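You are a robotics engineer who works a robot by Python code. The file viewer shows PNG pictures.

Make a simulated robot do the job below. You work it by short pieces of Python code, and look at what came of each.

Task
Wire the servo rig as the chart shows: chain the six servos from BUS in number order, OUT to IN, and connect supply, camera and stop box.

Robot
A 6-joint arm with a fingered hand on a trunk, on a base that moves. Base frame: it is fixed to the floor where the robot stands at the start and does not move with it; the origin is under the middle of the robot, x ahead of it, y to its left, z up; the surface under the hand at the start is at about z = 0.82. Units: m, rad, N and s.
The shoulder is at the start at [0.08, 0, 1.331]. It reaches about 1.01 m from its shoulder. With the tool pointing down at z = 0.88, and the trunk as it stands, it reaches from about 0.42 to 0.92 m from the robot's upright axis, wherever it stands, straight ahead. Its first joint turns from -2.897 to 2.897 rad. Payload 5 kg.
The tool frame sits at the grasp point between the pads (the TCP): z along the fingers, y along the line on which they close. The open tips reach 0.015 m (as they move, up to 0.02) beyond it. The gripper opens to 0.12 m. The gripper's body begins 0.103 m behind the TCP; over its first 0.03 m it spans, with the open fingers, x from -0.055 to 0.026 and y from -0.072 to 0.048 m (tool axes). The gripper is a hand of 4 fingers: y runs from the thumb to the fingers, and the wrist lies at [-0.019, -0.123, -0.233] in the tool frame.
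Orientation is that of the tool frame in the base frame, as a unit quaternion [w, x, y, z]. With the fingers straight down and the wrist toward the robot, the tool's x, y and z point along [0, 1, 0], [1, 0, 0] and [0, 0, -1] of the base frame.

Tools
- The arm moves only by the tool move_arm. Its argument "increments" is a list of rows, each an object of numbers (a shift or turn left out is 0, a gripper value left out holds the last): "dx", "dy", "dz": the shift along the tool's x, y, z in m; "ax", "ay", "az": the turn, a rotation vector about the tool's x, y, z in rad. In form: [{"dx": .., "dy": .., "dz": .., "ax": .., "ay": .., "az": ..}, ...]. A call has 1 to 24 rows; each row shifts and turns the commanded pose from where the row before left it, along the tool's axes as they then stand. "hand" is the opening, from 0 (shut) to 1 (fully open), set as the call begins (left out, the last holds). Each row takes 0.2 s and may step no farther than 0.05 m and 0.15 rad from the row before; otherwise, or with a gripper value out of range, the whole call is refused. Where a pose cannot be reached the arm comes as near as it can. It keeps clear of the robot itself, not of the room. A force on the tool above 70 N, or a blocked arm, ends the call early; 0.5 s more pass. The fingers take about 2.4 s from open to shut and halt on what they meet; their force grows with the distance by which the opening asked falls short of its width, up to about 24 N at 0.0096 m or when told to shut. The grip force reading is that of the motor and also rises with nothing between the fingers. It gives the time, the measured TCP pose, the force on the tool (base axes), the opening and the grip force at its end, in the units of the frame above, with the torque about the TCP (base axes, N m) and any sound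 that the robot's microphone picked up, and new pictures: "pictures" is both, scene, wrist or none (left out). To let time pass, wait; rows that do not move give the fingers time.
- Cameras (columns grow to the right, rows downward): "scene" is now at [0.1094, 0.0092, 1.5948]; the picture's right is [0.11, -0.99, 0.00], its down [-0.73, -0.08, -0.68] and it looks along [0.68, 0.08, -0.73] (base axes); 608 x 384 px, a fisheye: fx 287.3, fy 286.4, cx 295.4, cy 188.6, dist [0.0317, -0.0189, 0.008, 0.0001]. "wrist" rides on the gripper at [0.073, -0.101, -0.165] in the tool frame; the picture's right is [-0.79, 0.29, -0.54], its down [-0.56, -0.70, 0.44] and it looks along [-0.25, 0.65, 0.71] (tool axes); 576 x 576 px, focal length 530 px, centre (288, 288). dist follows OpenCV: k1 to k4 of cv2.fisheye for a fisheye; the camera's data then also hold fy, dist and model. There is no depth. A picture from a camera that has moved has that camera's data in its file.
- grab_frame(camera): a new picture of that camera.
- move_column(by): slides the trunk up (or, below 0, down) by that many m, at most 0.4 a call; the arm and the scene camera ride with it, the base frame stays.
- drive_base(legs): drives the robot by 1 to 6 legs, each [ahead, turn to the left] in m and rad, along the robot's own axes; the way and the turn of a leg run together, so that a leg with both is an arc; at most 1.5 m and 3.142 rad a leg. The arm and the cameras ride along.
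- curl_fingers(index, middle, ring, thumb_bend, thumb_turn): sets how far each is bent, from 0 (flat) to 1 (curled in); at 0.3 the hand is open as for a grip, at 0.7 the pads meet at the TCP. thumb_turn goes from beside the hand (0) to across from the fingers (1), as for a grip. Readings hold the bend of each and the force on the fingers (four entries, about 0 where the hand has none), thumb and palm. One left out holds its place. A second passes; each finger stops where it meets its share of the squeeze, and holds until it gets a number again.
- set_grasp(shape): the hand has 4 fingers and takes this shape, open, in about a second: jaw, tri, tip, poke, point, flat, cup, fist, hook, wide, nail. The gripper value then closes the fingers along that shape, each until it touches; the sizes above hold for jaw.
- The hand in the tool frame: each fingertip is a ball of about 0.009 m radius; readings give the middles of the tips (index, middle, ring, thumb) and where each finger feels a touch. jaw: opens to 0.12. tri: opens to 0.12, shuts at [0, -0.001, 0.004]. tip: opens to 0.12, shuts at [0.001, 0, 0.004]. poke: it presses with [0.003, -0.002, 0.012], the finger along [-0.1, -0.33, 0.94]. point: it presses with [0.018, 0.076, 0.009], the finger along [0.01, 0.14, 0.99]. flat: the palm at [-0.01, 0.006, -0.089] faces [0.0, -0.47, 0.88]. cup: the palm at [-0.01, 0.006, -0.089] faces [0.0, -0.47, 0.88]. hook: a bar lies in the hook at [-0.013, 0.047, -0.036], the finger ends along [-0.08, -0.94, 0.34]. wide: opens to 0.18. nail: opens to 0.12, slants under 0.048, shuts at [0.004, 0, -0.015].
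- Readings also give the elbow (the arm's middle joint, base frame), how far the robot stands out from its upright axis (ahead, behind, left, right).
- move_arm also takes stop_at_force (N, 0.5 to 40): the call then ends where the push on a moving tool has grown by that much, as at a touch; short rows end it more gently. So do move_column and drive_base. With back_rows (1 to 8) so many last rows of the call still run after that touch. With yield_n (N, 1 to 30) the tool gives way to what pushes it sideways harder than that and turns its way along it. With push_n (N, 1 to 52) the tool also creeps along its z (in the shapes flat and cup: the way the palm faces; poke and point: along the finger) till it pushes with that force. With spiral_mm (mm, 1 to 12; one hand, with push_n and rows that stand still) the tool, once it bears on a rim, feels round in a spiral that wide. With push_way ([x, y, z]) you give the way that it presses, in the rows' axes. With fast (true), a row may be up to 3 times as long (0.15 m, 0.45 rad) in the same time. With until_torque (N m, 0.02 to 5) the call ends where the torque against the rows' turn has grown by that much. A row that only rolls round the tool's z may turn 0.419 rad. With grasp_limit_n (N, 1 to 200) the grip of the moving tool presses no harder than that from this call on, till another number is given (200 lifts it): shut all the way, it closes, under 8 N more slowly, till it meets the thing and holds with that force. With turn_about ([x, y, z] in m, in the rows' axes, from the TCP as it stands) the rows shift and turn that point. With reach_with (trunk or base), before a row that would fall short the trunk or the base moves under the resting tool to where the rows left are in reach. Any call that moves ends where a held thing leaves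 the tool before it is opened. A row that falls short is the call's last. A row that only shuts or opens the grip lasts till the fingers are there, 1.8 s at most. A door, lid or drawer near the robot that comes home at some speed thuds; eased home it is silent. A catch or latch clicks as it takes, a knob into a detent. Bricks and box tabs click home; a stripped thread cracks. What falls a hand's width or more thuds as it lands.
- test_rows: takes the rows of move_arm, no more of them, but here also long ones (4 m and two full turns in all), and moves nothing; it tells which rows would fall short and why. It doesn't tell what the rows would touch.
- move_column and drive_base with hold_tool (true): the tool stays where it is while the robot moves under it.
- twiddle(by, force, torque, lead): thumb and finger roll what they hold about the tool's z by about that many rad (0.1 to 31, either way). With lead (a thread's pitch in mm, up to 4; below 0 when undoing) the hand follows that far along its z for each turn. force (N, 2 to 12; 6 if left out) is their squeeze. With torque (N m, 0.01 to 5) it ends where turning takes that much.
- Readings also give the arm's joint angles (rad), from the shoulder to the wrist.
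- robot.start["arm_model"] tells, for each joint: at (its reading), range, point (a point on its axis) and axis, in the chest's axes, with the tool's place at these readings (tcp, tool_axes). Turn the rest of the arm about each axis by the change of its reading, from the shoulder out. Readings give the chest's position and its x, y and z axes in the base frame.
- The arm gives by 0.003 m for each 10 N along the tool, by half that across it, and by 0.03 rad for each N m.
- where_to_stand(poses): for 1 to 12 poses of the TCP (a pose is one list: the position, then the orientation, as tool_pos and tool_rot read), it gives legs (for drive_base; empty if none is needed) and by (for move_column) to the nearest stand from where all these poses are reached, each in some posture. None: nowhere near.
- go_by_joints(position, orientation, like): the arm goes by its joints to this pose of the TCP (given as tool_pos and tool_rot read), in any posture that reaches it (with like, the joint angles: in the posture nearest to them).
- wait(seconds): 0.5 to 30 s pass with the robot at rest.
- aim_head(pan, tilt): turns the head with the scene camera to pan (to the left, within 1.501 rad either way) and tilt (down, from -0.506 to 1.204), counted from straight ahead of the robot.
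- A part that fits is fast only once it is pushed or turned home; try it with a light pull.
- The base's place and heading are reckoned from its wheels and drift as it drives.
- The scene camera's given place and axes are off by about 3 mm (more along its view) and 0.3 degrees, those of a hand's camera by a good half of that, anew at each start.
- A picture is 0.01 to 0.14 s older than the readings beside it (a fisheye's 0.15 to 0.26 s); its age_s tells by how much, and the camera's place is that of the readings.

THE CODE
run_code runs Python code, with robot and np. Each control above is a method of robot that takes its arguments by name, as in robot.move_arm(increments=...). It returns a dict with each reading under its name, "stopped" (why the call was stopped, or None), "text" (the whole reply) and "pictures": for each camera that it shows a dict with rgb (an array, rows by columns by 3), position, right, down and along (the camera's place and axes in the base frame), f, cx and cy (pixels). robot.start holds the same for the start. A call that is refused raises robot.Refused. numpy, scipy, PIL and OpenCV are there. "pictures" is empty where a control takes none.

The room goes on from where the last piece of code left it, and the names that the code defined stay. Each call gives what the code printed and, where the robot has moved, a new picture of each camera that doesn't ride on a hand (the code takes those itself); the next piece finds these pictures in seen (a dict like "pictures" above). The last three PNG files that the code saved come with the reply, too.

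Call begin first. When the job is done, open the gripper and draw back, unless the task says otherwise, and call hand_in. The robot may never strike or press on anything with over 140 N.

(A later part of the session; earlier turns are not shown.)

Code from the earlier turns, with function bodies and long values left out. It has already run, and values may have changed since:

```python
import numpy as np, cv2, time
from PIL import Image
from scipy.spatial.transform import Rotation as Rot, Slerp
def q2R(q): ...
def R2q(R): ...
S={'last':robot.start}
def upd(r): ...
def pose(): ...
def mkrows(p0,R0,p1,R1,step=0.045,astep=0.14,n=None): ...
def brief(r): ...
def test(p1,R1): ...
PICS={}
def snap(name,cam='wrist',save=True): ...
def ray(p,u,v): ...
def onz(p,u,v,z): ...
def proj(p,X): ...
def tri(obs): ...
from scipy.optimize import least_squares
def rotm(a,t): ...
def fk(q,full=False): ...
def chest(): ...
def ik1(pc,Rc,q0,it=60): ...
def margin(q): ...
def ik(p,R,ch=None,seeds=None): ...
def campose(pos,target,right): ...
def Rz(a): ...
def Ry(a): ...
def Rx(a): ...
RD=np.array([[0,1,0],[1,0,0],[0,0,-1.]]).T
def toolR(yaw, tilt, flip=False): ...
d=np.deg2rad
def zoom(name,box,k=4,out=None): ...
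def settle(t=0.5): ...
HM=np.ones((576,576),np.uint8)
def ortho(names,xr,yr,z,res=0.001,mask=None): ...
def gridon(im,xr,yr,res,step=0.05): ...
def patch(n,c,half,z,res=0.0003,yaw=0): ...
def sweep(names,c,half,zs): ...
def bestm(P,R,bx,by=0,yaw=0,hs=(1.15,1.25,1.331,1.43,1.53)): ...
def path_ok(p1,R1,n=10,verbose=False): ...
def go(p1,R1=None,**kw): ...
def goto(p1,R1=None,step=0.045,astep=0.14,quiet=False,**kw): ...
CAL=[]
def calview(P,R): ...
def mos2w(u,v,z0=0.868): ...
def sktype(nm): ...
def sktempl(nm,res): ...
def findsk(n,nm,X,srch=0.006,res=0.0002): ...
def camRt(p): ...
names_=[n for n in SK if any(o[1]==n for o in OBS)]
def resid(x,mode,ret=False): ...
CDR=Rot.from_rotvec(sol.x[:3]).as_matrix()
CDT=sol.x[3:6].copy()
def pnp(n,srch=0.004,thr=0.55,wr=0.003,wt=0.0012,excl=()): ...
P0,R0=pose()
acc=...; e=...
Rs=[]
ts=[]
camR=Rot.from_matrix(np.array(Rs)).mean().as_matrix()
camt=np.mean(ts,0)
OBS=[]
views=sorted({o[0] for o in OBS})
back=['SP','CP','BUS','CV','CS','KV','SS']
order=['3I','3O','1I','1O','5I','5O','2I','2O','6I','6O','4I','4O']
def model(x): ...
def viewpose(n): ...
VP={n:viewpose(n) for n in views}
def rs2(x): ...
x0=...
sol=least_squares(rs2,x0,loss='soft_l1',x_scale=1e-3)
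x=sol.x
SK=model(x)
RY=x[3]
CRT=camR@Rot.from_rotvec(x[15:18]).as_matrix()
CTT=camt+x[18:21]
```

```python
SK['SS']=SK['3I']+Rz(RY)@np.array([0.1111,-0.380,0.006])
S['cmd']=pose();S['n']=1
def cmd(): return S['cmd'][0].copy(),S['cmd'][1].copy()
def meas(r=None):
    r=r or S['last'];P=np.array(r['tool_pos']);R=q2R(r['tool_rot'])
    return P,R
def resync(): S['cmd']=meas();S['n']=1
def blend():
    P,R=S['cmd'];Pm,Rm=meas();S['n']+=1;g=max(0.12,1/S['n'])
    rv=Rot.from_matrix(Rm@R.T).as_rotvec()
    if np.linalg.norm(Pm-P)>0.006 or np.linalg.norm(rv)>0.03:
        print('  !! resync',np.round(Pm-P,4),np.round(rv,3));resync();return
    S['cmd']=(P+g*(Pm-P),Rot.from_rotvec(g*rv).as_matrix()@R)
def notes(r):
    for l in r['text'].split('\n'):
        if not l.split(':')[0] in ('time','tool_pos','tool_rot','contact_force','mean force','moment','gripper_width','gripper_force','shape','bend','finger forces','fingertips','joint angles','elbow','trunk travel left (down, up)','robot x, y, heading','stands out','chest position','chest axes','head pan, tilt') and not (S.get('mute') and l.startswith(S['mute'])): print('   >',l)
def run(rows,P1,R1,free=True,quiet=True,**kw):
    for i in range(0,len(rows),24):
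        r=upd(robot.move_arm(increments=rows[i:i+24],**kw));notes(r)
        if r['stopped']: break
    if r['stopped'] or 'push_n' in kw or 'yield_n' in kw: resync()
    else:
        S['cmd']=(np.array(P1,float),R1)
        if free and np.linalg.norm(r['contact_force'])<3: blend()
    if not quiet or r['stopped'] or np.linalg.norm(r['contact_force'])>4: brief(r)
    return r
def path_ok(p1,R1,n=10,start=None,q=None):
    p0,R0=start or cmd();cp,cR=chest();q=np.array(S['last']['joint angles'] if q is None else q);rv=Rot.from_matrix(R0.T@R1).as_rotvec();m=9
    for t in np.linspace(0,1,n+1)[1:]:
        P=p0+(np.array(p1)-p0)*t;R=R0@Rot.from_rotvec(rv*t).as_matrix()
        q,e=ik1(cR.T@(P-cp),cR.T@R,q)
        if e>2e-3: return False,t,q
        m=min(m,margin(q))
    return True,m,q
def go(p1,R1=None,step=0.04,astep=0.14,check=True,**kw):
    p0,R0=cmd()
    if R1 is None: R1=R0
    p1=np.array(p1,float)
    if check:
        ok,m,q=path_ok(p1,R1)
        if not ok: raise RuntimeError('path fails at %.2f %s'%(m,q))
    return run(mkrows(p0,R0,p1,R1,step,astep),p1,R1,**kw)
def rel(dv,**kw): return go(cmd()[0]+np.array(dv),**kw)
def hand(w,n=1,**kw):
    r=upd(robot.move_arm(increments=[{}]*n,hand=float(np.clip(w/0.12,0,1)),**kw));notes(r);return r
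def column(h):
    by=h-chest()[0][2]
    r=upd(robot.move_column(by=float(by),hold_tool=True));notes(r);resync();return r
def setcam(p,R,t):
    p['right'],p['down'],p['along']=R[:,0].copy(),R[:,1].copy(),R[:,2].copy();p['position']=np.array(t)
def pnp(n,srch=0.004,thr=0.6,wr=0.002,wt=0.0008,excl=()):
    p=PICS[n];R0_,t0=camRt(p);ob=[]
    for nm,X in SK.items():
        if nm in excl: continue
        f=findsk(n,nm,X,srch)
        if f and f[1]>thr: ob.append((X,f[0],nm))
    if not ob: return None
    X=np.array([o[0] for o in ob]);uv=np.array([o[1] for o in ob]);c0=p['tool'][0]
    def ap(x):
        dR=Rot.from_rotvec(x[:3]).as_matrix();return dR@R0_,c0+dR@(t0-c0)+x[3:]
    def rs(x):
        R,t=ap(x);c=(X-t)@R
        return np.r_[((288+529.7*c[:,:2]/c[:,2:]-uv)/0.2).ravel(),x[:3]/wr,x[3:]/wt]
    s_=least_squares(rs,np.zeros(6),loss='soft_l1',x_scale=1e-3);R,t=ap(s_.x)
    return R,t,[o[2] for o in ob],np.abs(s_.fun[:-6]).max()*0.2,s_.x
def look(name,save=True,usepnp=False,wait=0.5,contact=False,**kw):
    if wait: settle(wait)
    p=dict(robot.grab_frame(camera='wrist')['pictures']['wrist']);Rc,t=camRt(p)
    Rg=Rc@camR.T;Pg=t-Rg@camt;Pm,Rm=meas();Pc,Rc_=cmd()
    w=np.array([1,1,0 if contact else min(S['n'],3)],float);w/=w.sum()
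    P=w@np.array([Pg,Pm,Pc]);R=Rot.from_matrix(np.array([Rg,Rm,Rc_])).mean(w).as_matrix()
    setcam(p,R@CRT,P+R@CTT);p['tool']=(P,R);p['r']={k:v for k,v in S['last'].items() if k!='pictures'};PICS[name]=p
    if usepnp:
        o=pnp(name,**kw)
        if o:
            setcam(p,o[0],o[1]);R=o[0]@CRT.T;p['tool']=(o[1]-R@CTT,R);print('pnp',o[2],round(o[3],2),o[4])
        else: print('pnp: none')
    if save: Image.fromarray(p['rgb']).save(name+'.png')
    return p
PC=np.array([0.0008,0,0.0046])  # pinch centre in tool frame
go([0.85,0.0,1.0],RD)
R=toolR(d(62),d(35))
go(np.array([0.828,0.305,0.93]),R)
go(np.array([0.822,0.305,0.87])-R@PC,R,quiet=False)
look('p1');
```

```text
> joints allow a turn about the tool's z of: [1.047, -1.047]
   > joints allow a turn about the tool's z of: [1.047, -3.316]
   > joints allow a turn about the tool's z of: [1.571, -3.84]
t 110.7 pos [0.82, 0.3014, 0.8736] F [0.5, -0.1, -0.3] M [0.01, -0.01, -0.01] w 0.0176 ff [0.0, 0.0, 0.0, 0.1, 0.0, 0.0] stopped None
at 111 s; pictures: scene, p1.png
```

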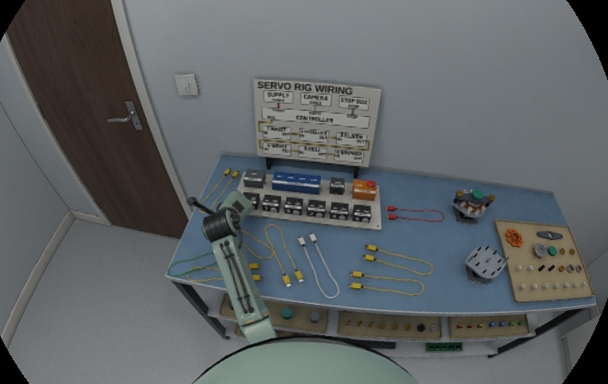

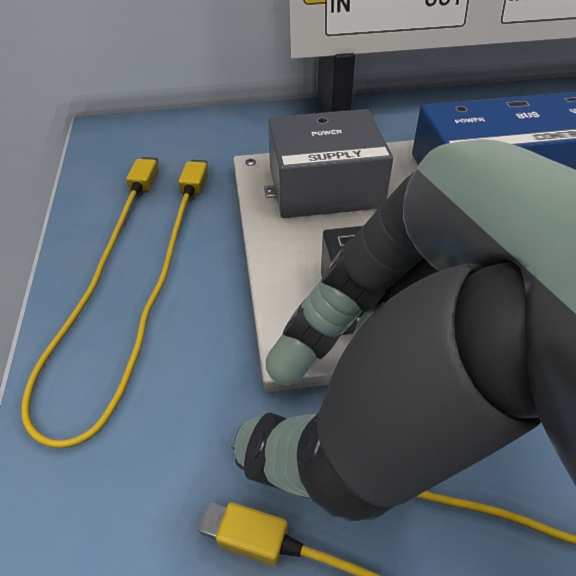

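```python
S['mute']='joints allow'
DIM=np.array([0.0128,0.008,0.006]);RR=0.0012
NOSE={'Y':(0.010,0.006,0.00225),'W':(0.007,0.00415,0.00125),'R':(0.0095,0.00275,0.00275),'G':(0.014,0.00175,0.00175)}
def colormask(rgb,col):
    f=cv2.GaussianBlur(rgb.astype(np.float32),(0,0),0.5);r,g,b=f[...,0],f[...,1],f[...,2]
    if col=='Y': s=(np.minimum(r,g*1.25)-b)/(r+12)-0.30
    elif col=='R': s=(r-np.maximum(g,b))/(r+12)-0.25
    elif col=='G': s=(g-np.maximum(r,b*0.95))/(g+12)-0.25
    elif col=='W': s=np.minimum((np.minimum(r,b)-105)/150,(r-g+8)/40)
    return s
SPH=np.array([[np.cos(a)*np.cos(b),np.sin(a)*np.cos(b),np.sin(b)] for a in np.linspace(0,2*np.pi,10)[:-1] for b in np.linspace(-1.4,1.4,5)])
SG=np.array([[a,b,c] for a in(-1,1) for b in(-1,1) for c in(-1,1)],float)
def sdist(p,c,R,pts,dim=None):
    dim=DIM if dim is None else dim
    X=c+(SG*(dim-RR))@R.T;uv=proj(p,X);rad=RR*p['f']/((c-p['position'])@p['along'])
    H=uv[cv2.convexHull(uv.astype(np.float32),returnPoints=False).ravel()]
    A=H;B=np.roll(H,-1,0);E=B-A;L=(E**2).sum(1)
    D=pts[:,None]-A[None];t=np.clip((D*E).sum(2)/L,0,1);dist=np.linalg.norm(D-t[...,None]*E,axis=2).min(1)
    cr=E[None,:,0]*D[...,1]-E[None,:,1]*D[...,0];ins=(cr>=0).all(1)|(cr<=0).all(1)
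    return np.where(ins,-dist,dist)-rad
def blobpts(p,col,uv0,rad=60,k=4,openpx=None,excl=None):
    u0,v0=int(uv0[0]),int(uv0[1]);x0,y0=max(0,u0-rad),max(0,v0-rad)
    s=colormask(p['rgb'],col)[y0:v0+rad,x0:u0+rad]
    m=(cv2.resize(s,None,fx=k,fy=k,interpolation=cv2.INTER_CUBIC)>0).astype(np.uint8)
    o=int((openpx or 13)*k)|1
    mo=cv2.morphologyEx(m,cv2.MORPH_OPEN,cv2.getStructuringElement(cv2.MORPH_ELLIPSE,(o,o)))
    nl,lab,st,cen=cv2.connectedComponentsWithStats(mo)
    if nl<2: return None
    i=1+np.argmin(np.linalg.norm(cen[1:]/k+[x0,y0]-uv0,axis=1))
    keep=cv2.dilate((lab==i).astype(np.uint8),cv2.getStructuringElement(cv2.MORPH_ELLIPSE,(6*k+1,6*k+1)))
    m2=m&keep;cs,_=cv2.findContours(m2,cv2.RETR_EXTERNAL,cv2.CHAIN_APPROX_NONE);cs=max(cs,key=len)[::3,0]
    return (cs+0.5)/k+[x0,y0],cen[i]/k+[x0,y0]
def drawplug(img,p,c,R,col,box,k,colr=(255,0,255)):
    def ln(a,b,cl):
        uv=(proj(p,np.array([a,b]))-box[:2])*k;cv2.line(img,tuple(np.round(uv[0]*16).astype(int)),tuple(np.round(uv[1]*16).astype(int)),cl,1,cv2.LINE_AA,4)
    def bx(cc,dm,cl):
        X=cc+(SG*dm)@R.T
        for i in range(8):
            for j in range(i):
                if np.abs(SG[i]-SG[j]).sum()==2: ln(X[i],X[j],cl)
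    bx(c,DIM,colr);N=NOSE[col];bx(c+R[:,0]*(DIM[0]+N[0]/2),np.array([N[0]/2,N[1],N[2]]),(0,255,255))
def overlay(n,plugs,col,rad=70,k=5,pts=None,cen=None):
    p=PICS[n];uv=proj(p,plugs[0][0])[0] if cen is None else cen;box=np.array([uv[0]-rad,uv[1]-rad,uv[0]+rad,uv[1]+rad]).astype(int)
    raw=np.array(Image.fromarray(p['rgb']).crop(tuple(box)).resize((2*rad*k,2*rad*k),Image.BICUBIC))
    raw=(255*(raw/255.)**0.75).astype(np.uint8);img=raw.copy()
    for c,R in plugs: drawplug(img,p,c,R,col,box,k)
    if pts is not None:
        for q in pts[::2]: cv2.circle(img,tuple(((q-box[:2])*k).astype(int)),1,(255,0,0),-1)
    return np.hstack([raw,img])
def fitflat(n,col,xy,head,z=0.8262,side=False,show=True,rad=60):
    p=PICS[n];c=np.r_[xy[:2],z];pts,cen=blobpts(p,col,proj(p,c)[0],rad=rad,openpx=0.0055*530/np.linalg.norm(c-p['position']))
    c=onz(p,*cen,z);Rs=Rx(np.pi/2) if side else np.eye(3)
    best=None
    for dh in (0,-0.3,0.3):
        x=np.r_[c[:2],head+dh]
        for fs in (2,0.5):
            s_=least_squares(lambda x:sdist(p,np.r_[x[:2],z],Rz(x[2])@Rs,pts),x,loss='cauchy',f_scale=fs,x_scale=[1e-3,1e-3,0.05]);x=s_.x
        if best is None or s_.cost<best.cost: best=s_
    x=best.x;c=np.r_[x[:2],z];R=Rz(x[2])@Rs
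    print('flat',c,round(np.rad2deg(x[2]),1),'inl',round((np.abs(best.fun)<0.7).mean(),2),'mean',round(np.median(best.fun),2))
    if show: Image.fromarray(overlay(n,[(c,R)],col,pts=pts,rad=55)).save('fit.png')
    return c,R,pts
c1,R1,pts1=fitflat('p1','Y',(0.795,0.323),d(62))
rel([-0.035,-0.055,0.0]);look('p2')
c2,R2,pts2=fitflat('p2','Y',(0.795,0.323),d(62))
c3,R3,pts3=fitflat('p2','Y',(0.828,0.305),d(62))
def rs(x): return np.r_[sdist(PICS['p1'],x[:3],Rz(x[3]),pts1,x[4:7]),sdist(PICS['p2'],x[:3],Rz(x[3]),pts2,x[4:7])]
s_=least_squares(rs,np.r_[c1,d(62),DIM],loss='cauchy',f_scale=0.5,x_scale=1e-3);print(s_.x)
```

```text
flat [0.7889 0.3213 0.8262] 61.1 inl 0.66 mean -0.29
flat [0.7901 0.3212 0.8262] 59.2 inl 0.46 mean -0.83
flat [0.8239 0.303  0.8262] 60.7 inl 0.5 mean -0.7
[0.7881 0.3213 0.8285 1.0716 0.0127 0.0079 0.0052]
at 112 s; pictures: scene, p2.png, fit.png
```

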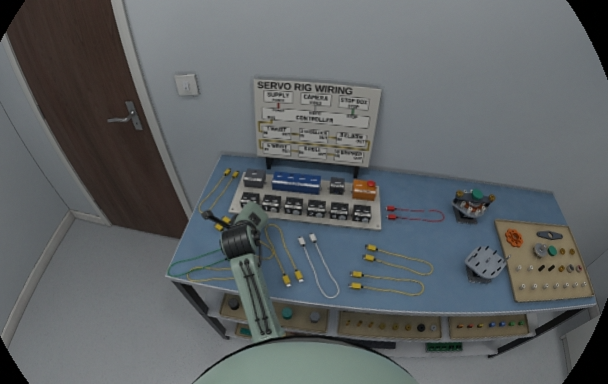

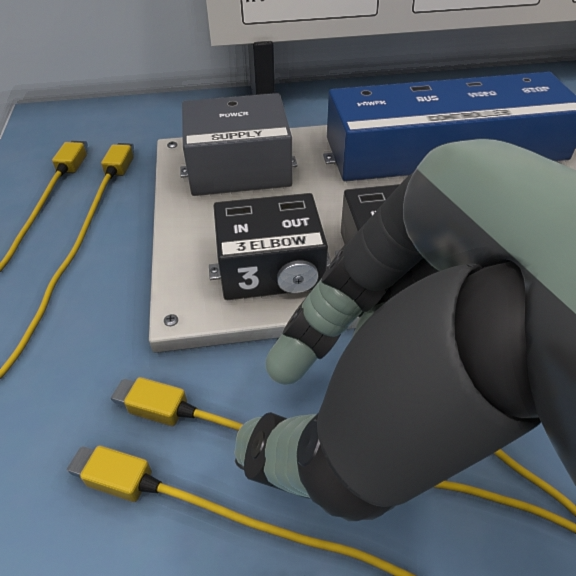

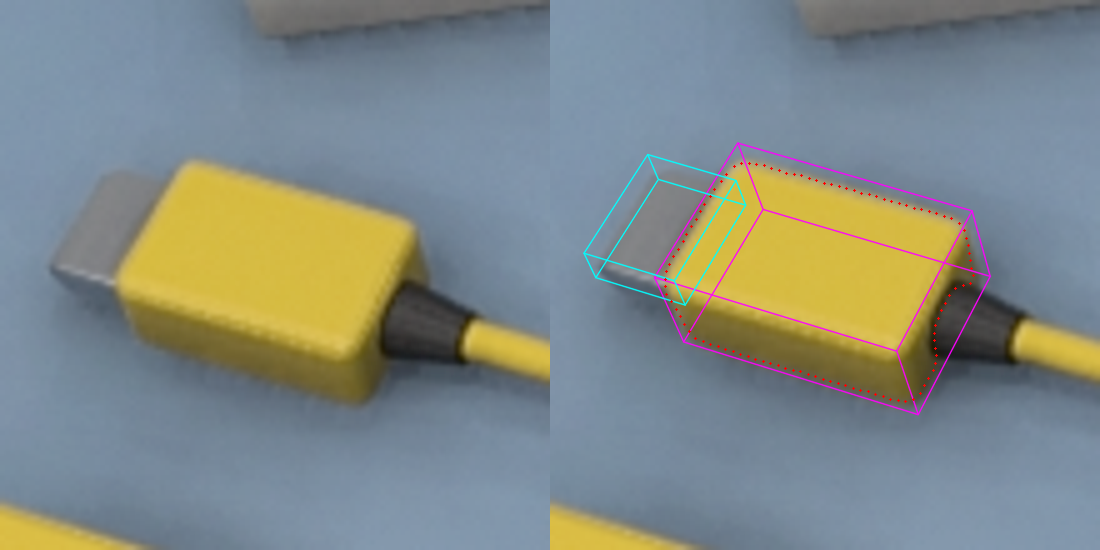

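```python
go([0.80,0.24,0.875],RD);look('p3',usepnp=True)
go([0.84,0.25,0.90],toolR(d(-20),d(20),True));look('p4',usepnp=True)
o=pnp('p2');print(o[2:]);setcam(PICS['p2'],o[0],o[1])
data=[]
for n in ('p2','p3','p4'):
    for j,c in enumerate((c2,c3)):
        p=PICS[n];uv=proj(p,c)[0]
        if 30<uv[0]<546 and 30<uv[1]<546 and HM[int(uv[1]),int(uv[0])]:
            pts,cen=blobpts(p,'Y',uv);data.append((n,j,pts));print(n,j,uv,cen)
def rs(x): return np.concatenate([sdist(PICS[n],np.r_[x[3*j:3*j+2],x[6]],Rz(x[3*j+2]),pts,x[7:10]) for n,j,pts in data])
for RR in (0.0008,0.0012,0.0016):
    s_=least_squares(rs,np.r_[c2[:2],d(61),c3[:2],d(61),0.826,DIM],loss='cauchy',f_scale=0.4,x_scale=1e-3);print(RR,s_.x,s_.cost)
```

```text
pnp ['3I', 'SP'] 0.06 [-0.      0.001   0.0003 -0.0003 -0.0007 -0.0004]
pnp: none
(['3I', '3O', 'SP', 'CP', 'BUS', 'CV', 'CS'], np.float64(0.14123637302111547), array([-0.0004, -0.0003,  0.001 , -0.0013, -0.0004,  0.0001]))
p2 0 [115.5079 470.2518] [114.9674 472.67  ]
p2 1 [155.4128 398.1495] [154.6512 400.7679]
p3 0 [ 50.9102 348.2236] [ 49.2388 351.0901]
p3 1 [130.6083 311.8143] [128.5875 314.4644]
p4 0 [106.8708 235.5905] [105.0562 233.6985]
p4 1 [156.8598 298.5249] [154.2988 296.7475]
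0.0008 [0.7887 0.3209 1.0747 0.8221 0.3029 1.0691 0.8264 0.0125 0.0077 0.0054] 83.68795430779062
0.0012 [0.7887 0.3209 1.075  0.8221 0.3029 1.0694 0.8263 0.0126 0.0078 0.0055] 80.68929149867505
0.0016 [0.7888 0.3209 1.0748 0.8221 0.3029 1.0697 0.8263 0.0127 0.0078 0.0057] 78.83557892839586
at 117 s; pictures: scene, p3.png, p4.png
```

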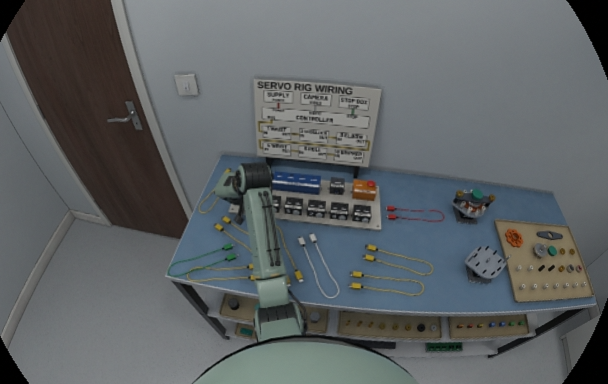

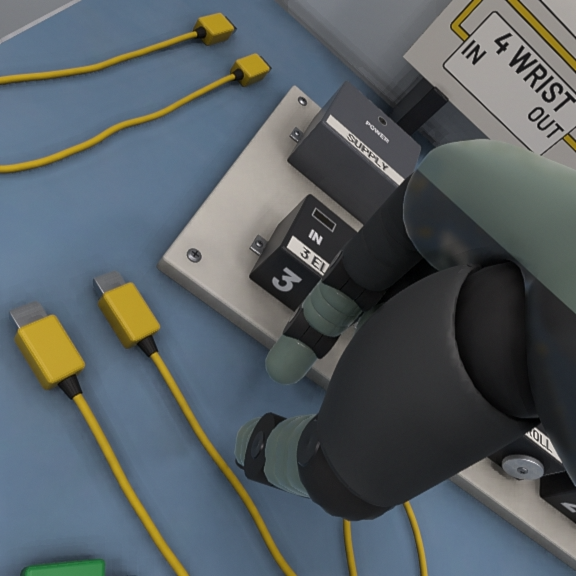

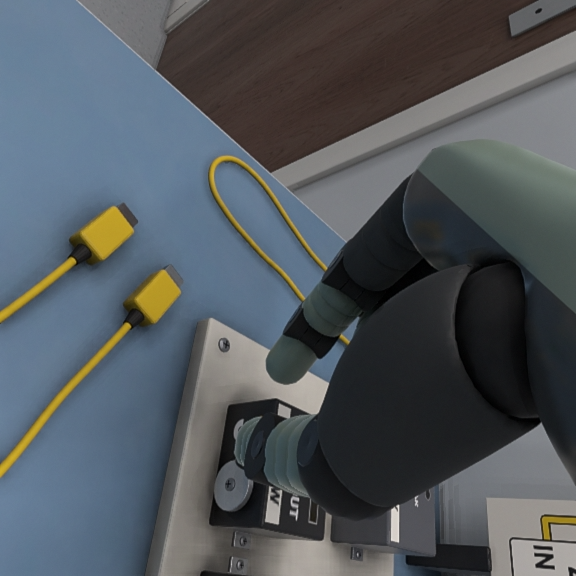

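```python
DIM=np.array([0.0127,0.0078,0.0057]);RR=0.0016;ZT=0.8203
c=np.array([0.8221,0.3029,0.8263]);h=1.0697
R=toolR(h,d(35));a=np.array([np.cos(h),np.sin(h),0])
G=c-0.002*a;G[2]=ZT+0.009
go(G+[0,0,0.07]-R@PC,R)
r=hand(0.022,3);print(r['gripper_width'],r['fingertips'])
go(G+[0,0,0.02]-R@PC,R)
go(G+[0,0,0.012]-R@PC,R,quiet=False)
r=go(G+[0,0,-0.003]-R@PC,R,step=0.002,stop_at_force=2.5,quiet=False)
print(meas()[0]+R@PC-G, r['text'])
look('p5');
```

```text
0.0218 [[0.0022, 0.0202, 0.0049], [-0.0108, -0.0037, -0.0572], [-0.0332, -0.0077, -0.0659], [-0.0005, -0.0212, 0.0036]]
t 123.0 pos [0.8183, 0.2971, 0.8429] F [-0.4, 0.4, 0.3] M [0.0, -0.03, 0.0] w 0.0218 ff [0.0, 0.0, 0.0, 0.0, 0.0, 0.1] stopped None
   > touch: [-, -, -, [-0.0073, -0.0232, 0.0143]]
   > stopped in row 8: the force on the tool changed by as much as was asked; the commanded pose now lies on the row's line, as far along as the tool got
t 125.0 pos [0.8192, 0.298, 0.8374] F [1.2, 0.1, 0.4] M [0.03, 0.01, 0.0] w 0.0221 ff [0.1, 0.0, 0.0, 0.0, 0.6, 0.0] stopped stopped in row 8: the force on the tool changed by as much as was asked; the commanded pose now lies on the row's line, as far along as the tool got
[-0.0004 -0.0003  0.0048] time: 125.0
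tool_pos: [0.8192, 0.298, 0.8374]
tool_rot: [-0.152, 0.821, 0.486, 0.259]
contact_force: [1.2, 0.1, 0.4]
moment: [0.03, 0.01, 0.0]
gripper_width: 0.0221
gripper_force: 0.0
shape: tip
bend: [0.62, 0.93, 0.95, 0.63, 1.0]
finger forces: [0.1, 0.0, 0.0, 0.0, 0.6, 0.0]
fingertips: [[0.0022, 0.0202, 0.0049], [-0.0108, -0.0037, -0.0572], [-0.0332, -0.0077, -0.0659], [-0.0005, -0.0212, 0.0036]]
touch: [-, -, -, [-0.0073, -0.0232, 0.0143]]
joint angles: [-0.534, 0.194, 0.0, 1.717, -0.321, -1.108, 1.26]
elbow: [0.3528, 0.0577, 0.9374]
joints allow a turn about the tool's z of: [2.094, -3.665]
trunk travel left (down, up): [-0.61, 0.23]
robot x, y, heading: [0.1746, 0.0013, -0.008]
stands out: [0.689, 0.296, 0.338, 0.338]
chest position: [0.1697, 0.0004, 1.3305]
chest axes: [[1.0, -0.0051, 0.0001], [0.0051, 1.0, 0.0], [-0.0001, 0.0, 1.0]]
head pan, tilt: [0.115, 0.82]
stopped in row 8: the force on the tool changed by as much as was asked; the commanded pose now lies on the row's line, as far along as the tool got
at 126 s; pictures: scene, p5.png
```

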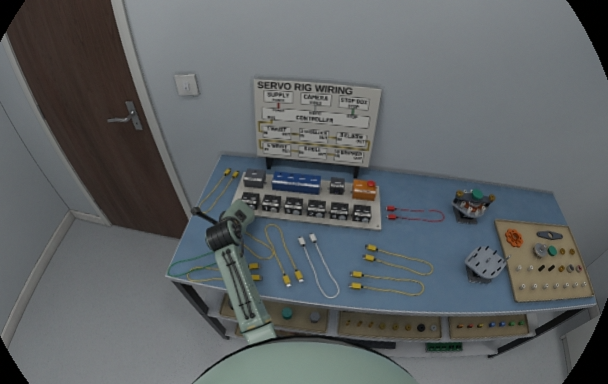

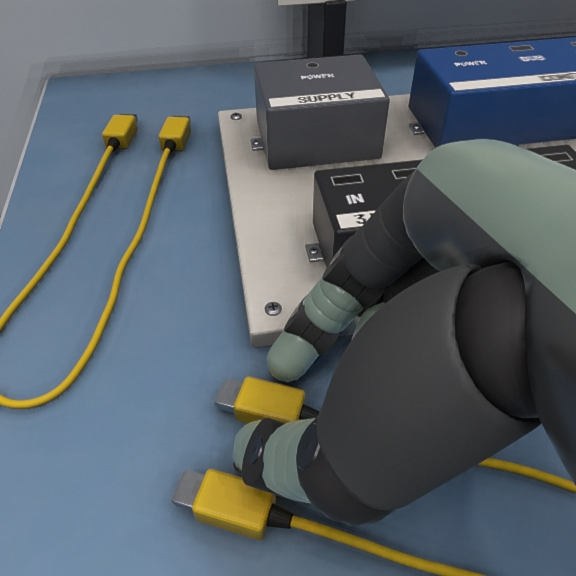

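```python
S['mute']=('joints allow','touch','stopped in')
rel([0,0,0.12])
go([0.76,-0.07,0.93],RD)
def probe(R,f=3.0,xy=(0.76,-0.08)):
    ft=np.array(S['last']['fingertips']);pc=(ft[0]+ft[3])/2
    G=np.array([*xy,ZT])
    go(G+[0,0,0.05]-R@pc,R);go(G+[0,0,0.02]-R@pc,R)
    r=go(G+[0,0,0.004]-R@pc,R,step=0.0015,stop_at_force=f)
    ft=np.array(r['fingertips']);P,Rm=meas()
    print('   tip heights',np.round((P+ft[[0,3]]@Rm.T)[:,2]-ZT,4),'tips',ft[[0,3]].tolist(),'touch',r.get('touch'))
    rel([0,0,0.04])
for t,fl in [(0,False),(20,False),(35,False),(35,True)]:
    print('tip',t,fl);probe(toolR(d(-90 if fl else 90),d(t),fl))
go(cmd()[0]+[0,0,0.02],RD)
upd(robot.set_grasp(shape='nail'));hand(0.022,8)
for t,fl in [(0,False),(20,False),(35,False),(35,True)]:
    print('nail',t,fl);probe(toolR(d(-90 if fl else 90),d(t),fl))
```

```text
tip 0 False
t 133.0 pos [0.7595, -0.0815, 0.8343] F [-0.3, -0.4, 1.6] M [0.01, -0.02, 0.02] w 0.0227 ff [0.5, 0.0, 0.0, 0.0, 0.0, 0.0] stopped stopped in row 9: the force on the tool changed by as much as was asked; the commanded pose now lies on the row's line, as far along as the tool got
   tip heights [0.0086 0.0104] tips [[0.0002, 0.019, 0.0054], [-0.0005, -0.0212, 0.0036]] touch [[0.0047, 0.022, 0.0156], None, None, None]
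tip 20 False
t 137.7 pos [0.7628, -0.0805, 0.8361] F [-0.2, -0.4, 1.1] M [-0.03, 0.02, 0.03] w 0.0225 ff [0.0, 0.1, 0.0, 0.1, 0.5, 0.0] stopped stopped in row 8: the force on the tool changed by as much as was asked; the commanded pose now lies on the row's line, as far along as the tool got
   tip heights [0.0116 0.0128] tips [[0.0009, 0.0187, 0.0047], [0.0005, -0.021, 0.0034]] touch [None, None, None, [-0.0078, -0.0237, 0.0146]]
tip 35 False
t 142.0 pos [0.761, -0.0841, 0.8348] F [-0.1, 0.1, 1.1] M [0.0, 0.01, 0.0] w 0.0225 ff [0.0, 0.0, 0.1, 0.0, 0.8, 0.0] stopped stopped in row 8: the force on the tool changed by as much as was asked; the commanded pose now lies on the row's line, as far along as the tool got
   tip heights [0.0111 0.0121] tips [[0.0009, 0.0187, 0.0047], [0.0005, -0.021, 0.0034]] touch [None, None, None, [-0.0059, -0.023, 0.0147]]
tip 35 True
t 148.1 pos [0.7607, -0.077, 0.8359] F [1.3, 0.2, 0.4] M [0.01, -0.03, 0.05] w 0.0229 ff [1.2, 0.1, 0.0, 0.0, 0.0, 0.1] stopped stopped in row 9: the force on the tool changed by as much as was asked; the commanded pose now lies on the row's line, as far along as the tool got
   tip heights [0.0107 0.0114] tips [[0.0014, 0.0206, 0.005], [0.0002, -0.0212, 0.0049]] touch [[0.0047, 0.0221, 0.0164], None, None, None]
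nail 0 False
t 159.2 pos [0.7603, -0.084, 0.8143] F [-0.4, -0.4, 3.1] M [0.0, -0.04, 0.02] w 0.0223 ff [2.1, 0.0, 0.1, 0.0, 0.0, 0.1] stopped stopped in row 10: the force on the tool changed by as much as was asked; the commanded pose now lies on the row's line, as far along as the tool got
   tip heights [0.0094 0.0109] tips [[0.0039, 0.0196, -0.0153], [0.0031, -0.0208, -0.017]] touch [[0.0086, 0.0154, -0.0061], None, None, None]
nail 20 False
t 164.2 pos [0.7589, -0.0788, 0.8139] F [0.5, 0.4, 1.4] M [-0.07, 0.02, -0.02] w 0.0227 ff [0.0, 0.0, 0.0, 0.1, 1.6, 0.0] stopped stopped in row 9: the force on the tool changed by as much as was asked; the commanded pose now lies on the row's line, as far along as the tool got
   tip heights [0.0093 0.0107] tips [[0.0039, 0.0196, -0.0153], [0.0031, -0.0208, -0.017]] touch [None, None, None, [-0.0021, -0.0163, -0.0071]]
nail 35 False
t 168.3 pos [0.7605, -0.073, 0.8181] F [0.4, -0.4, 1.0] M [-0.05, -0.02, 0.03] w 0.0225 ff [0.0, 0.0, 0.8, 0.0, 0.1, 0.0] stopped stopped in row 7: the force on the tool changed by as much as was asked; the commanded pose now lies on the row's line, as far along as the tool got
   tip heights [0.0126 0.0125] tips [[0.0039, 0.0196, -0.0153], [0.0022, -0.0204, -0.0164]] touch [None, None, [-0.0439, 0.0293, -0.0332], None]
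nail 35 True
t 174.3 pos [0.7609, -0.0928, 0.8206] F [0.8, -0.1, 2.4] M [0.0, -0.04, -0.02] w 0.0223 ff [1.9, 0.1, 0.0, 0.0, 0.0, 0.1] stopped stopped in row 10: the force on the tool changed by as much as was asked; the commanded pose now lies on the row's line, as far along as the tool got
   tip heights [0.0106 0.0129] tips [[0.0039, 0.0196, -0.0153], [0.0018, -0.0215, -0.0165]] touch [[0.0086, 0.0148, -0.0056], None, None, None]
at 175 s; pictures: scene
```

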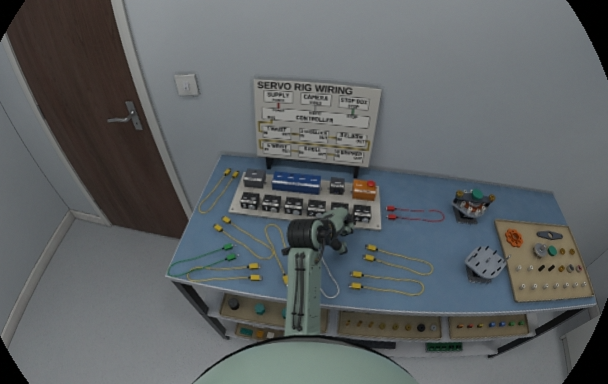

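```python
go([0.76,-0.05,0.93],RD)
upd(robot.set_grasp(shape='tip'));r=hand(0.022,8);print(r['fingertips'])
R=toolR(h,d(32))
def pinchc():
    ft=np.array(S['last']['fingertips']);return (ft[0]+ft[3])/2
PC=np.array([0.0006,-0.0003,0.0044])
G=c-0.002*a;G[2]=ZT+0.011
go(G+[0,0,0.11]-R@PC,R)
go(G+[0,0,0.02]-R@PC,R);go(G+[0,0,0.008]-R@PC,R)
r=go(G+[0,0,-0.005]-R@PC,R,step=0.0015,stop_at_force=3)
print(meas()[0]+R@PC-G,r.get('touch'))
r=upd(robot.move_arm(increments=[{}]*3,push_n=4,push_way=list(R.T@[0,0,-1.])));notes(r);brief(r);resync();print(meas()[0]+R@PC-G,r.get('touch'))
r=hand(0.0,4);brief(r);print(r['fingertips'],r.get('touch'),r['gripper_force'])
look('p5');
```

```text
[[0.0005, 0.0196, 0.0051], [-0.0108, -0.0046, -0.0573], [-0.0327, -0.0075, -0.0653], [-0.0001, -0.0211, 0.0033]]
t 187.1 pos [0.8213, 0.2979, 0.8369] F [-0.1, -0.1, 2.0] M [0.02, 0.0, -0.04] w 0.0202 ff [0.0, 0.1, 0.1, 0.0, 1.4, 0.0] stopped stopped in row 7: the force on the tool changed by as much as was asked; the commanded pose now lies on the row's line, as far along as the tool got
[ 0.0013 -0.0006  0.0022] [None, None, None, [-0.0069, -0.0229, 0.0153]]
t 188.0 pos [0.8215, 0.2988, 0.8348] F [0.4, -0.1, 2.0] M [0.05, 0.08, -0.04] w 0.0232 ff [0.1, 0.0, 0.0, 0.0, 2.6, 0.0] stopped None
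[0.0015 0.0003 0.0001] [None, None, None, [-0.0071, -0.0228, 0.014]]
t 189.8 pos [0.8213, 0.2989, 0.8348] F [-0.1, 1.0, 2.5] M [0.02, 0.0, 0.02] w 0.0098 ff [21.4, 0.1, 0.0, 0.1, 22.1, 0.0] stopped None
[[0.0032, 0.0121, 0.0052], [-0.0109, -0.0038, -0.0679], [-0.0332, -0.0066, -0.0744], [0.0009, -0.0163, 0.0036]] [[0.0022, 0.0066, 0.0048], None, None, [0.0003, -0.0098, 0.0049]] 23.6
at 190 s; pictures: scene, p5.png
```

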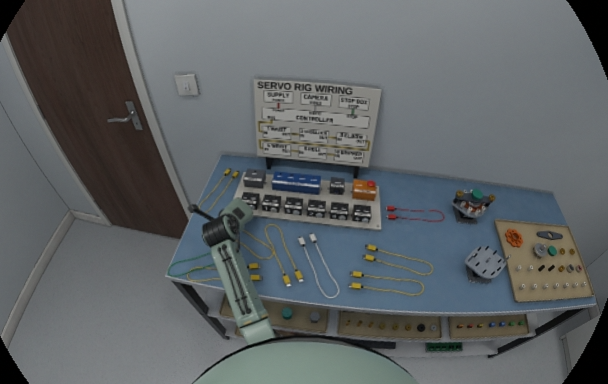

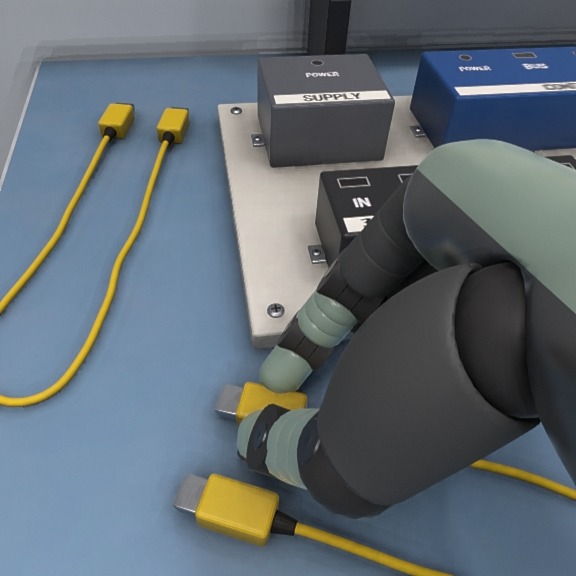

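```python
r=rel([0,0,0.024],step=0.008,quiet=False)
r=rel([0,0,0.06],step=0.02,quiet=False);print(r['fingertips'],r.get('touch'))
look('h1')
zoom('h1',(190,340,350,500),6,'z1')
```

```text
t 191.6 pos [0.8215, 0.2979, 0.8582] F [0.1, -0.2, 0.2] M [-0.01, 0.0, -0.02] w 0.0097 ff [10.2, 0.1, 0.0, 0.0, 9.6, 0.0] stopped None
t 192.9 pos [0.8238, 0.2983, 0.9194] F [-0.1, -1.0, -0.1] M [-0.01, 0.01, 0.03] w 0.0097 ff [10.2, 0.0, 0.0, 0.0, 9.5, 0.0] stopped None
[[0.0019, 0.0119, 0.0048], [-0.0107, -0.0031, -0.0692], [-0.0331, -0.0047, -0.0777], [0.0012, -0.0171, 0.0037]] [[0.0021, 0.0063, 0.0056], None, None, [0.001, -0.01, 0.0048]]
at 194 s; pictures: scene, h1.png, z1.png
```

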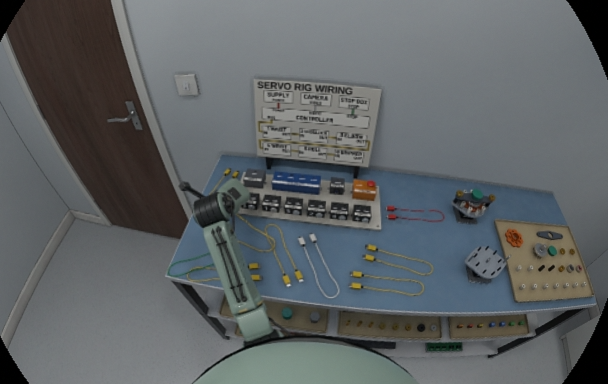

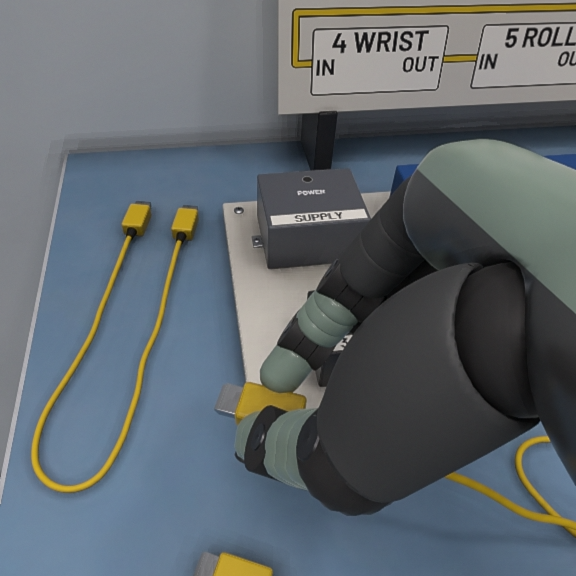

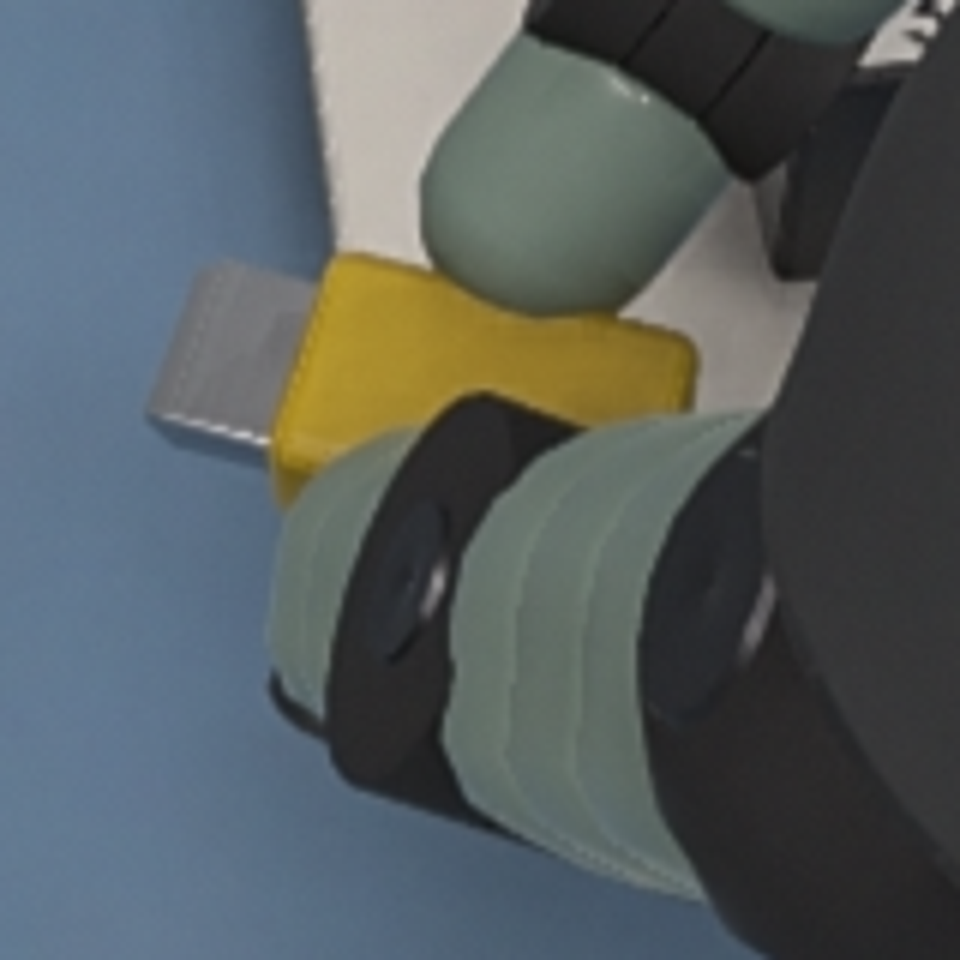

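```python
def toolcam(p):
    q=dict(p);setcam(q,CRT,CTT);return q
def fithand(n,col,c0,R0,show=True,sig=(0.003,0.0006,0.003),sr=(0.04,0.15,0.03),rad=60):
    q=toolcam(PICS[n]);PICS['_h']=q
    pts,cen=blobpts(q,col,proj(q,c0)[0],rad=rad,openpx=9)
    def ps(x): return c0+R0@x[:3],R0@Rot.from_rotvec(x[3:]).as_matrix()
    hm=cv2.dilate(fingermask(q['rgb']),np.ones((5,5),np.uint8))
    def rs(x,use):
        e=sdist(q,*ps(x),pts)/0.35
        e=np.where(e<0,-np.sqrt(np.log1p(e**2))*use,np.sqrt(2*(np.sqrt(1+e**2)-1)))
        return np.r_[e*0.5,x[:3]/sig,x[3:]/sr]
    x=np.zeros(6);use=np.ones(len(pts))
    for thr in (4,2.5,1.5,1.0):
        use=(sdist(q,*ps(x),pts)>-thr).astype(float)
        s_=least_squares(rs,x,args=(use,),x_scale=[1e-3]*3+[0.03]*3);x=s_.x
    cc,RR_=ps(x);print('hand fit d',np.round(x,4),'used',int(use.sum()),'/',len(use),'theta',round(np.rad2deg(np.arctan2(RR_[0,0],RR_[2,0])),1),'c',cc)
    if show: Image.fromarray(overlay('_h',[(cc,RR_)],col,pts=pts[use>0],rad=55,k=6)).save('fit.png')
    return cc,RR_
def fingermask(rgb): return np.zeros(rgb.shape[:2],np.uint8)
Pg,Rg=PICS['p5']['tool']
hc=Rg.T@(c-Pg);hR=Rg.T@Rz(h)
hc=hc+hR[:,1]*((np.array([0.0015,-0.0018,0.005])-hc)@hR[:,1])
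print(hc)
hc,hR=fithand('h1','Y',hc,hR)
def insR(hR,face=180,lean=0):
    zp=Rz(RY+d(face))@np.array([1.,0,0]);xp=np.array([0,0,-1.]);W=np.stack([xp,np.cross(zp,xp),zp],1)
    return W@hR.T
Ri=insR(hR);print(Ri,path_ok([0.84,0.22,0.96],Ri))
go([0.83,0.27,0.96]);
p0,R0=cmd();Rm=R0@Rot.from_rotvec(0.5*Rot.from_matrix(R0.T@Ri).as_rotvec()).as_matrix()
go([0.83,0.25,0.96],Rm,astep=0.1)
s_=snap('s','scene',save=False);Image.fromarray(s_['rgb']).crop((150,120,400,310)).resize((1000,760),Image.LANCZOS).save('s1.png')
go([0.85,0.22,0.95],Ri,astep=0.1,quiet=False)
look('h2');
```

```text
[-0.0016 -0.0018  0.0096]
hand fit d [ 0.0008  0.0006  0.0003 -0.0143  0.0036  0.0299] used 124 / 239 theta 57.7 c [-0.0007 -0.0024  0.0098]
[[-0.5315  0.0568  0.8451]
 [ 0.0591  0.9978 -0.0298]
 [-0.845   0.0341 -0.5337]] (True, np.float64(0.56647273138723), array([-0.2638,  0.1719,  0.    ,  1.9992,  0.437 , -1.0947, -1.5718]))
t 200.8 pos [0.8502, 0.2202, 0.9492] F [-0.7, 1.0, 0.1] M [0.05, 0.03, -0.02] w 0.0101 ff [9.7, 0.1, 0.0, 0.1, 8.9, 0.0] stopped None
at 201 s; pictures: scene, fit.png, s1.png, h2.png
```

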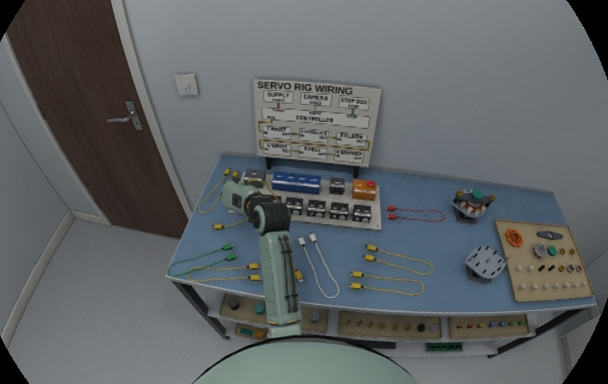

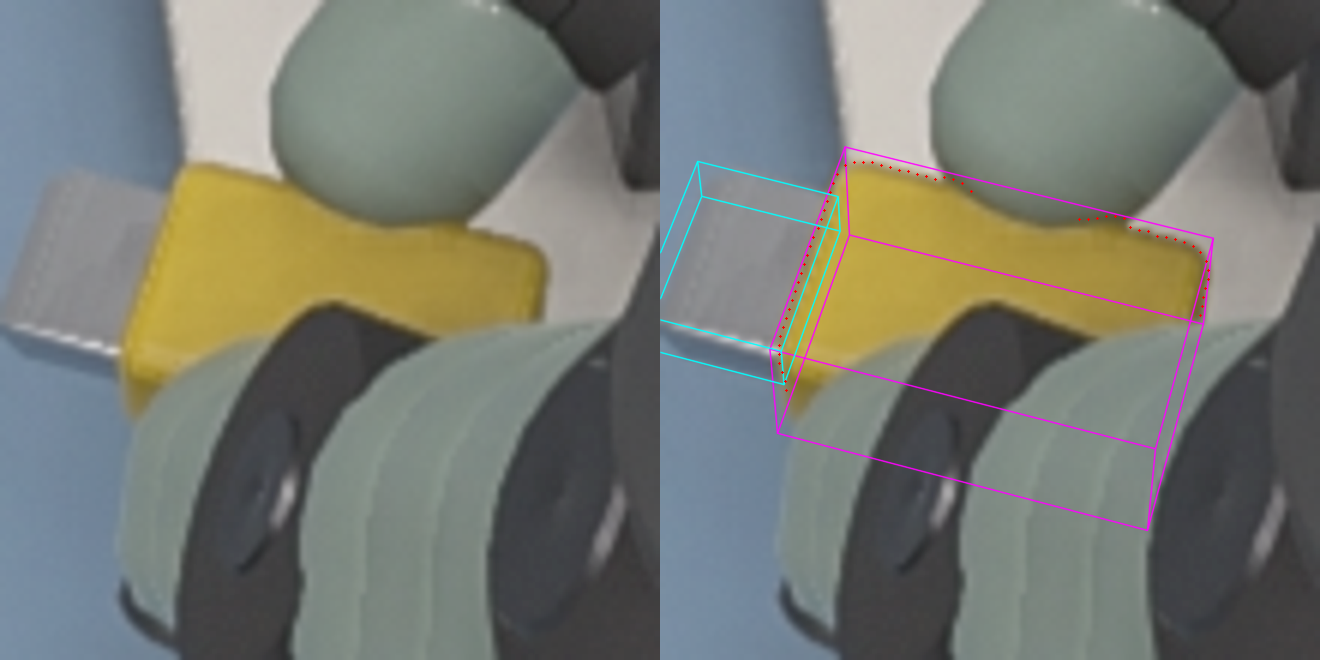

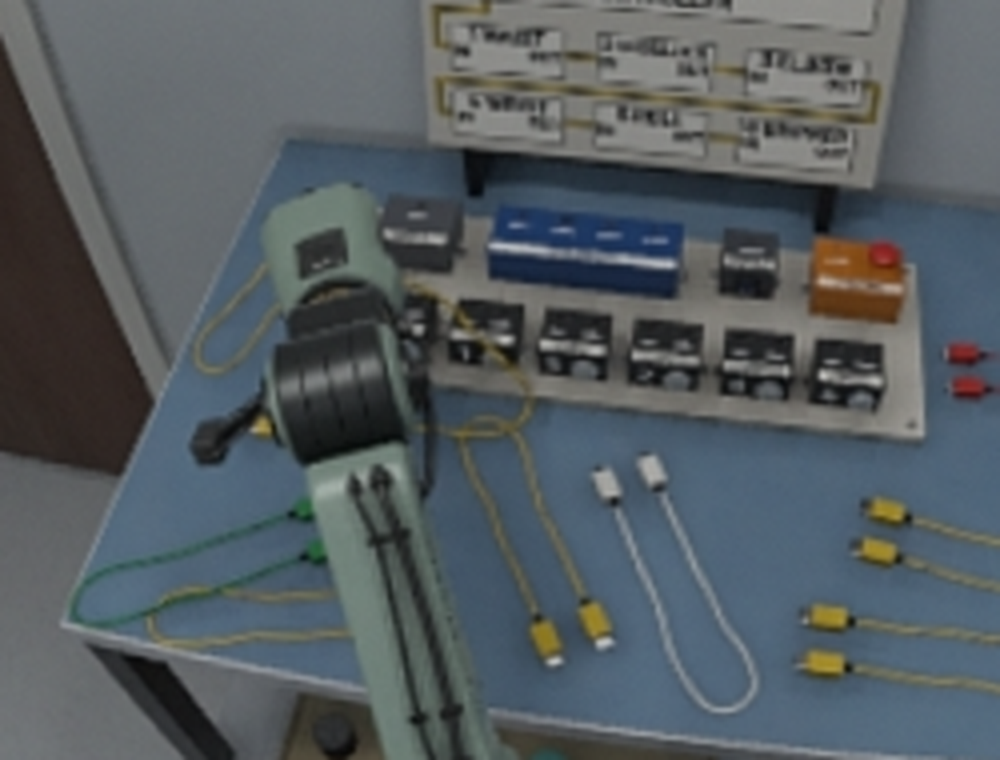

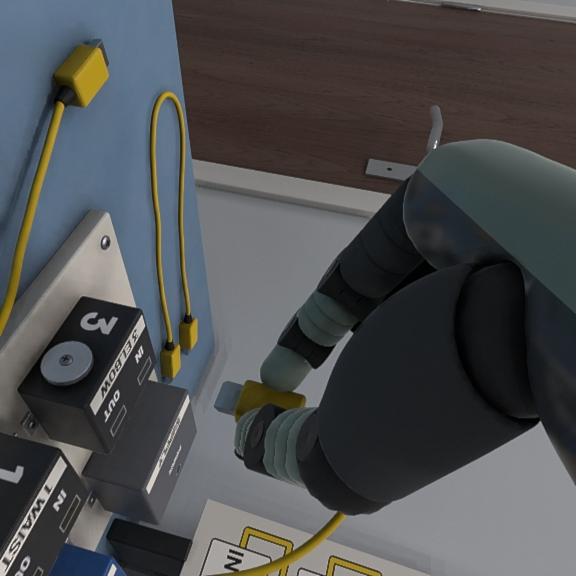

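```python
NOSE['Y']=(0.009,0.006,0.00225);TIPL={'Y':0.022}
def scene(box=(150,120,420,320),k=4,name='s1'):
    s_=snap('s','scene',save=False);im=Image.fromarray((255*(s_['rgb']/255.)**0.8).astype(np.uint8)).crop(box);im.resize((im.width*k,im.height*k),Image.LANCZOS).save(name+'.png')
def drawsk(img,p,nm,box,k):
    t=sktype(nm)
    if t[0]=='r': X=np.array([[a*t[1],b*t[2],0] for a,b in[(1,1),(1,-1),(-1,-1),(-1,1)]])
    else: X=np.array([[t[1]*np.cos(u),t[1]*np.sin(u),0] for u in np.linspace(0,6.283,16)])
    uv=(proj(p,SK[nm]+X@Rz(RY).T)-box[:2])*k
    cv2.polylines(img,[np.round(uv*16).astype(np.int32)],True,(0,255,0),1,cv2.LINE_AA,4)
def showins(n,hc,hR,col,nm,rad=65,k=5,out='fit.png'):
    p=PICS[n];P,R=p['tool'];cw=P+R@hc;Rw=R@hR;tip=cw+Rw[:,0]*TIPL[col]
    uv=proj(p,tip)[0];box=np.array([uv[0]-rad,uv[1]-rad,uv[0]+rad,uv[1]+rad]).astype(int)
    im=overlay(n,[(cw,Rw)],col,rad=rad,k=k,cen=uv);w=im.shape[1]//2;right=im[:,w:].copy()
    for s_ in SK:
        if np.linalg.norm(SK[s_]-SK[nm])<0.05: drawsk(right,p,s_,box,k)
    Image.fromarray(np.hstack([im[:,:w],right])).save(out)
    e=Rz(RY).T@(tip-SK[nm]);print('tip-socket (rig frame, mm)',np.round(e*1e3,2),'axis',np.round(Rw[:,0],3),'wide',np.round(Rz(RY).T@Rw[:,1],3))
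    return tip-SK[nm]
hc,hR=fithand('h2','Y',hc,hR,show=False)
Ri=insR(hR);tipt=hc+hR[:,0]*TIPL['Y']
go(SK['1I']+[0,0,0.04]-Ri@tipt,Ri)
go(SK['1I']+[0,0,0.008]-Ri@tipt,Ri,step=0.01,quiet=False)
look('i1',usepnp=True);showins('i1',hc,hR,'Y','1I');scene()
```

```text
hand fit d [ 0.0003 -0.0005 -0.0005  0.01   -0.0412 -0.0059] used 119 / 233 theta 60.1 c [-0.0007 -0.0019  0.0104]
t 203.4 pos [0.8976, 0.175, 0.8989] F [1.1, -0.7, -0.4] M [0.02, 0.0, 0.01] w 0.0101 ff [9.7, 0.1, 0.0, 0.1, 8.7, 0.0] stopped None
pnp: none
tip-socket (rig frame, mm) [0.03 0.72 7.3 ] axis [ 0.    -0.001 -1.   ] wide [ 0.002 -1.     0.001]
at 204 s; pictures: scene, i1.png, fit.png, s1.png
```

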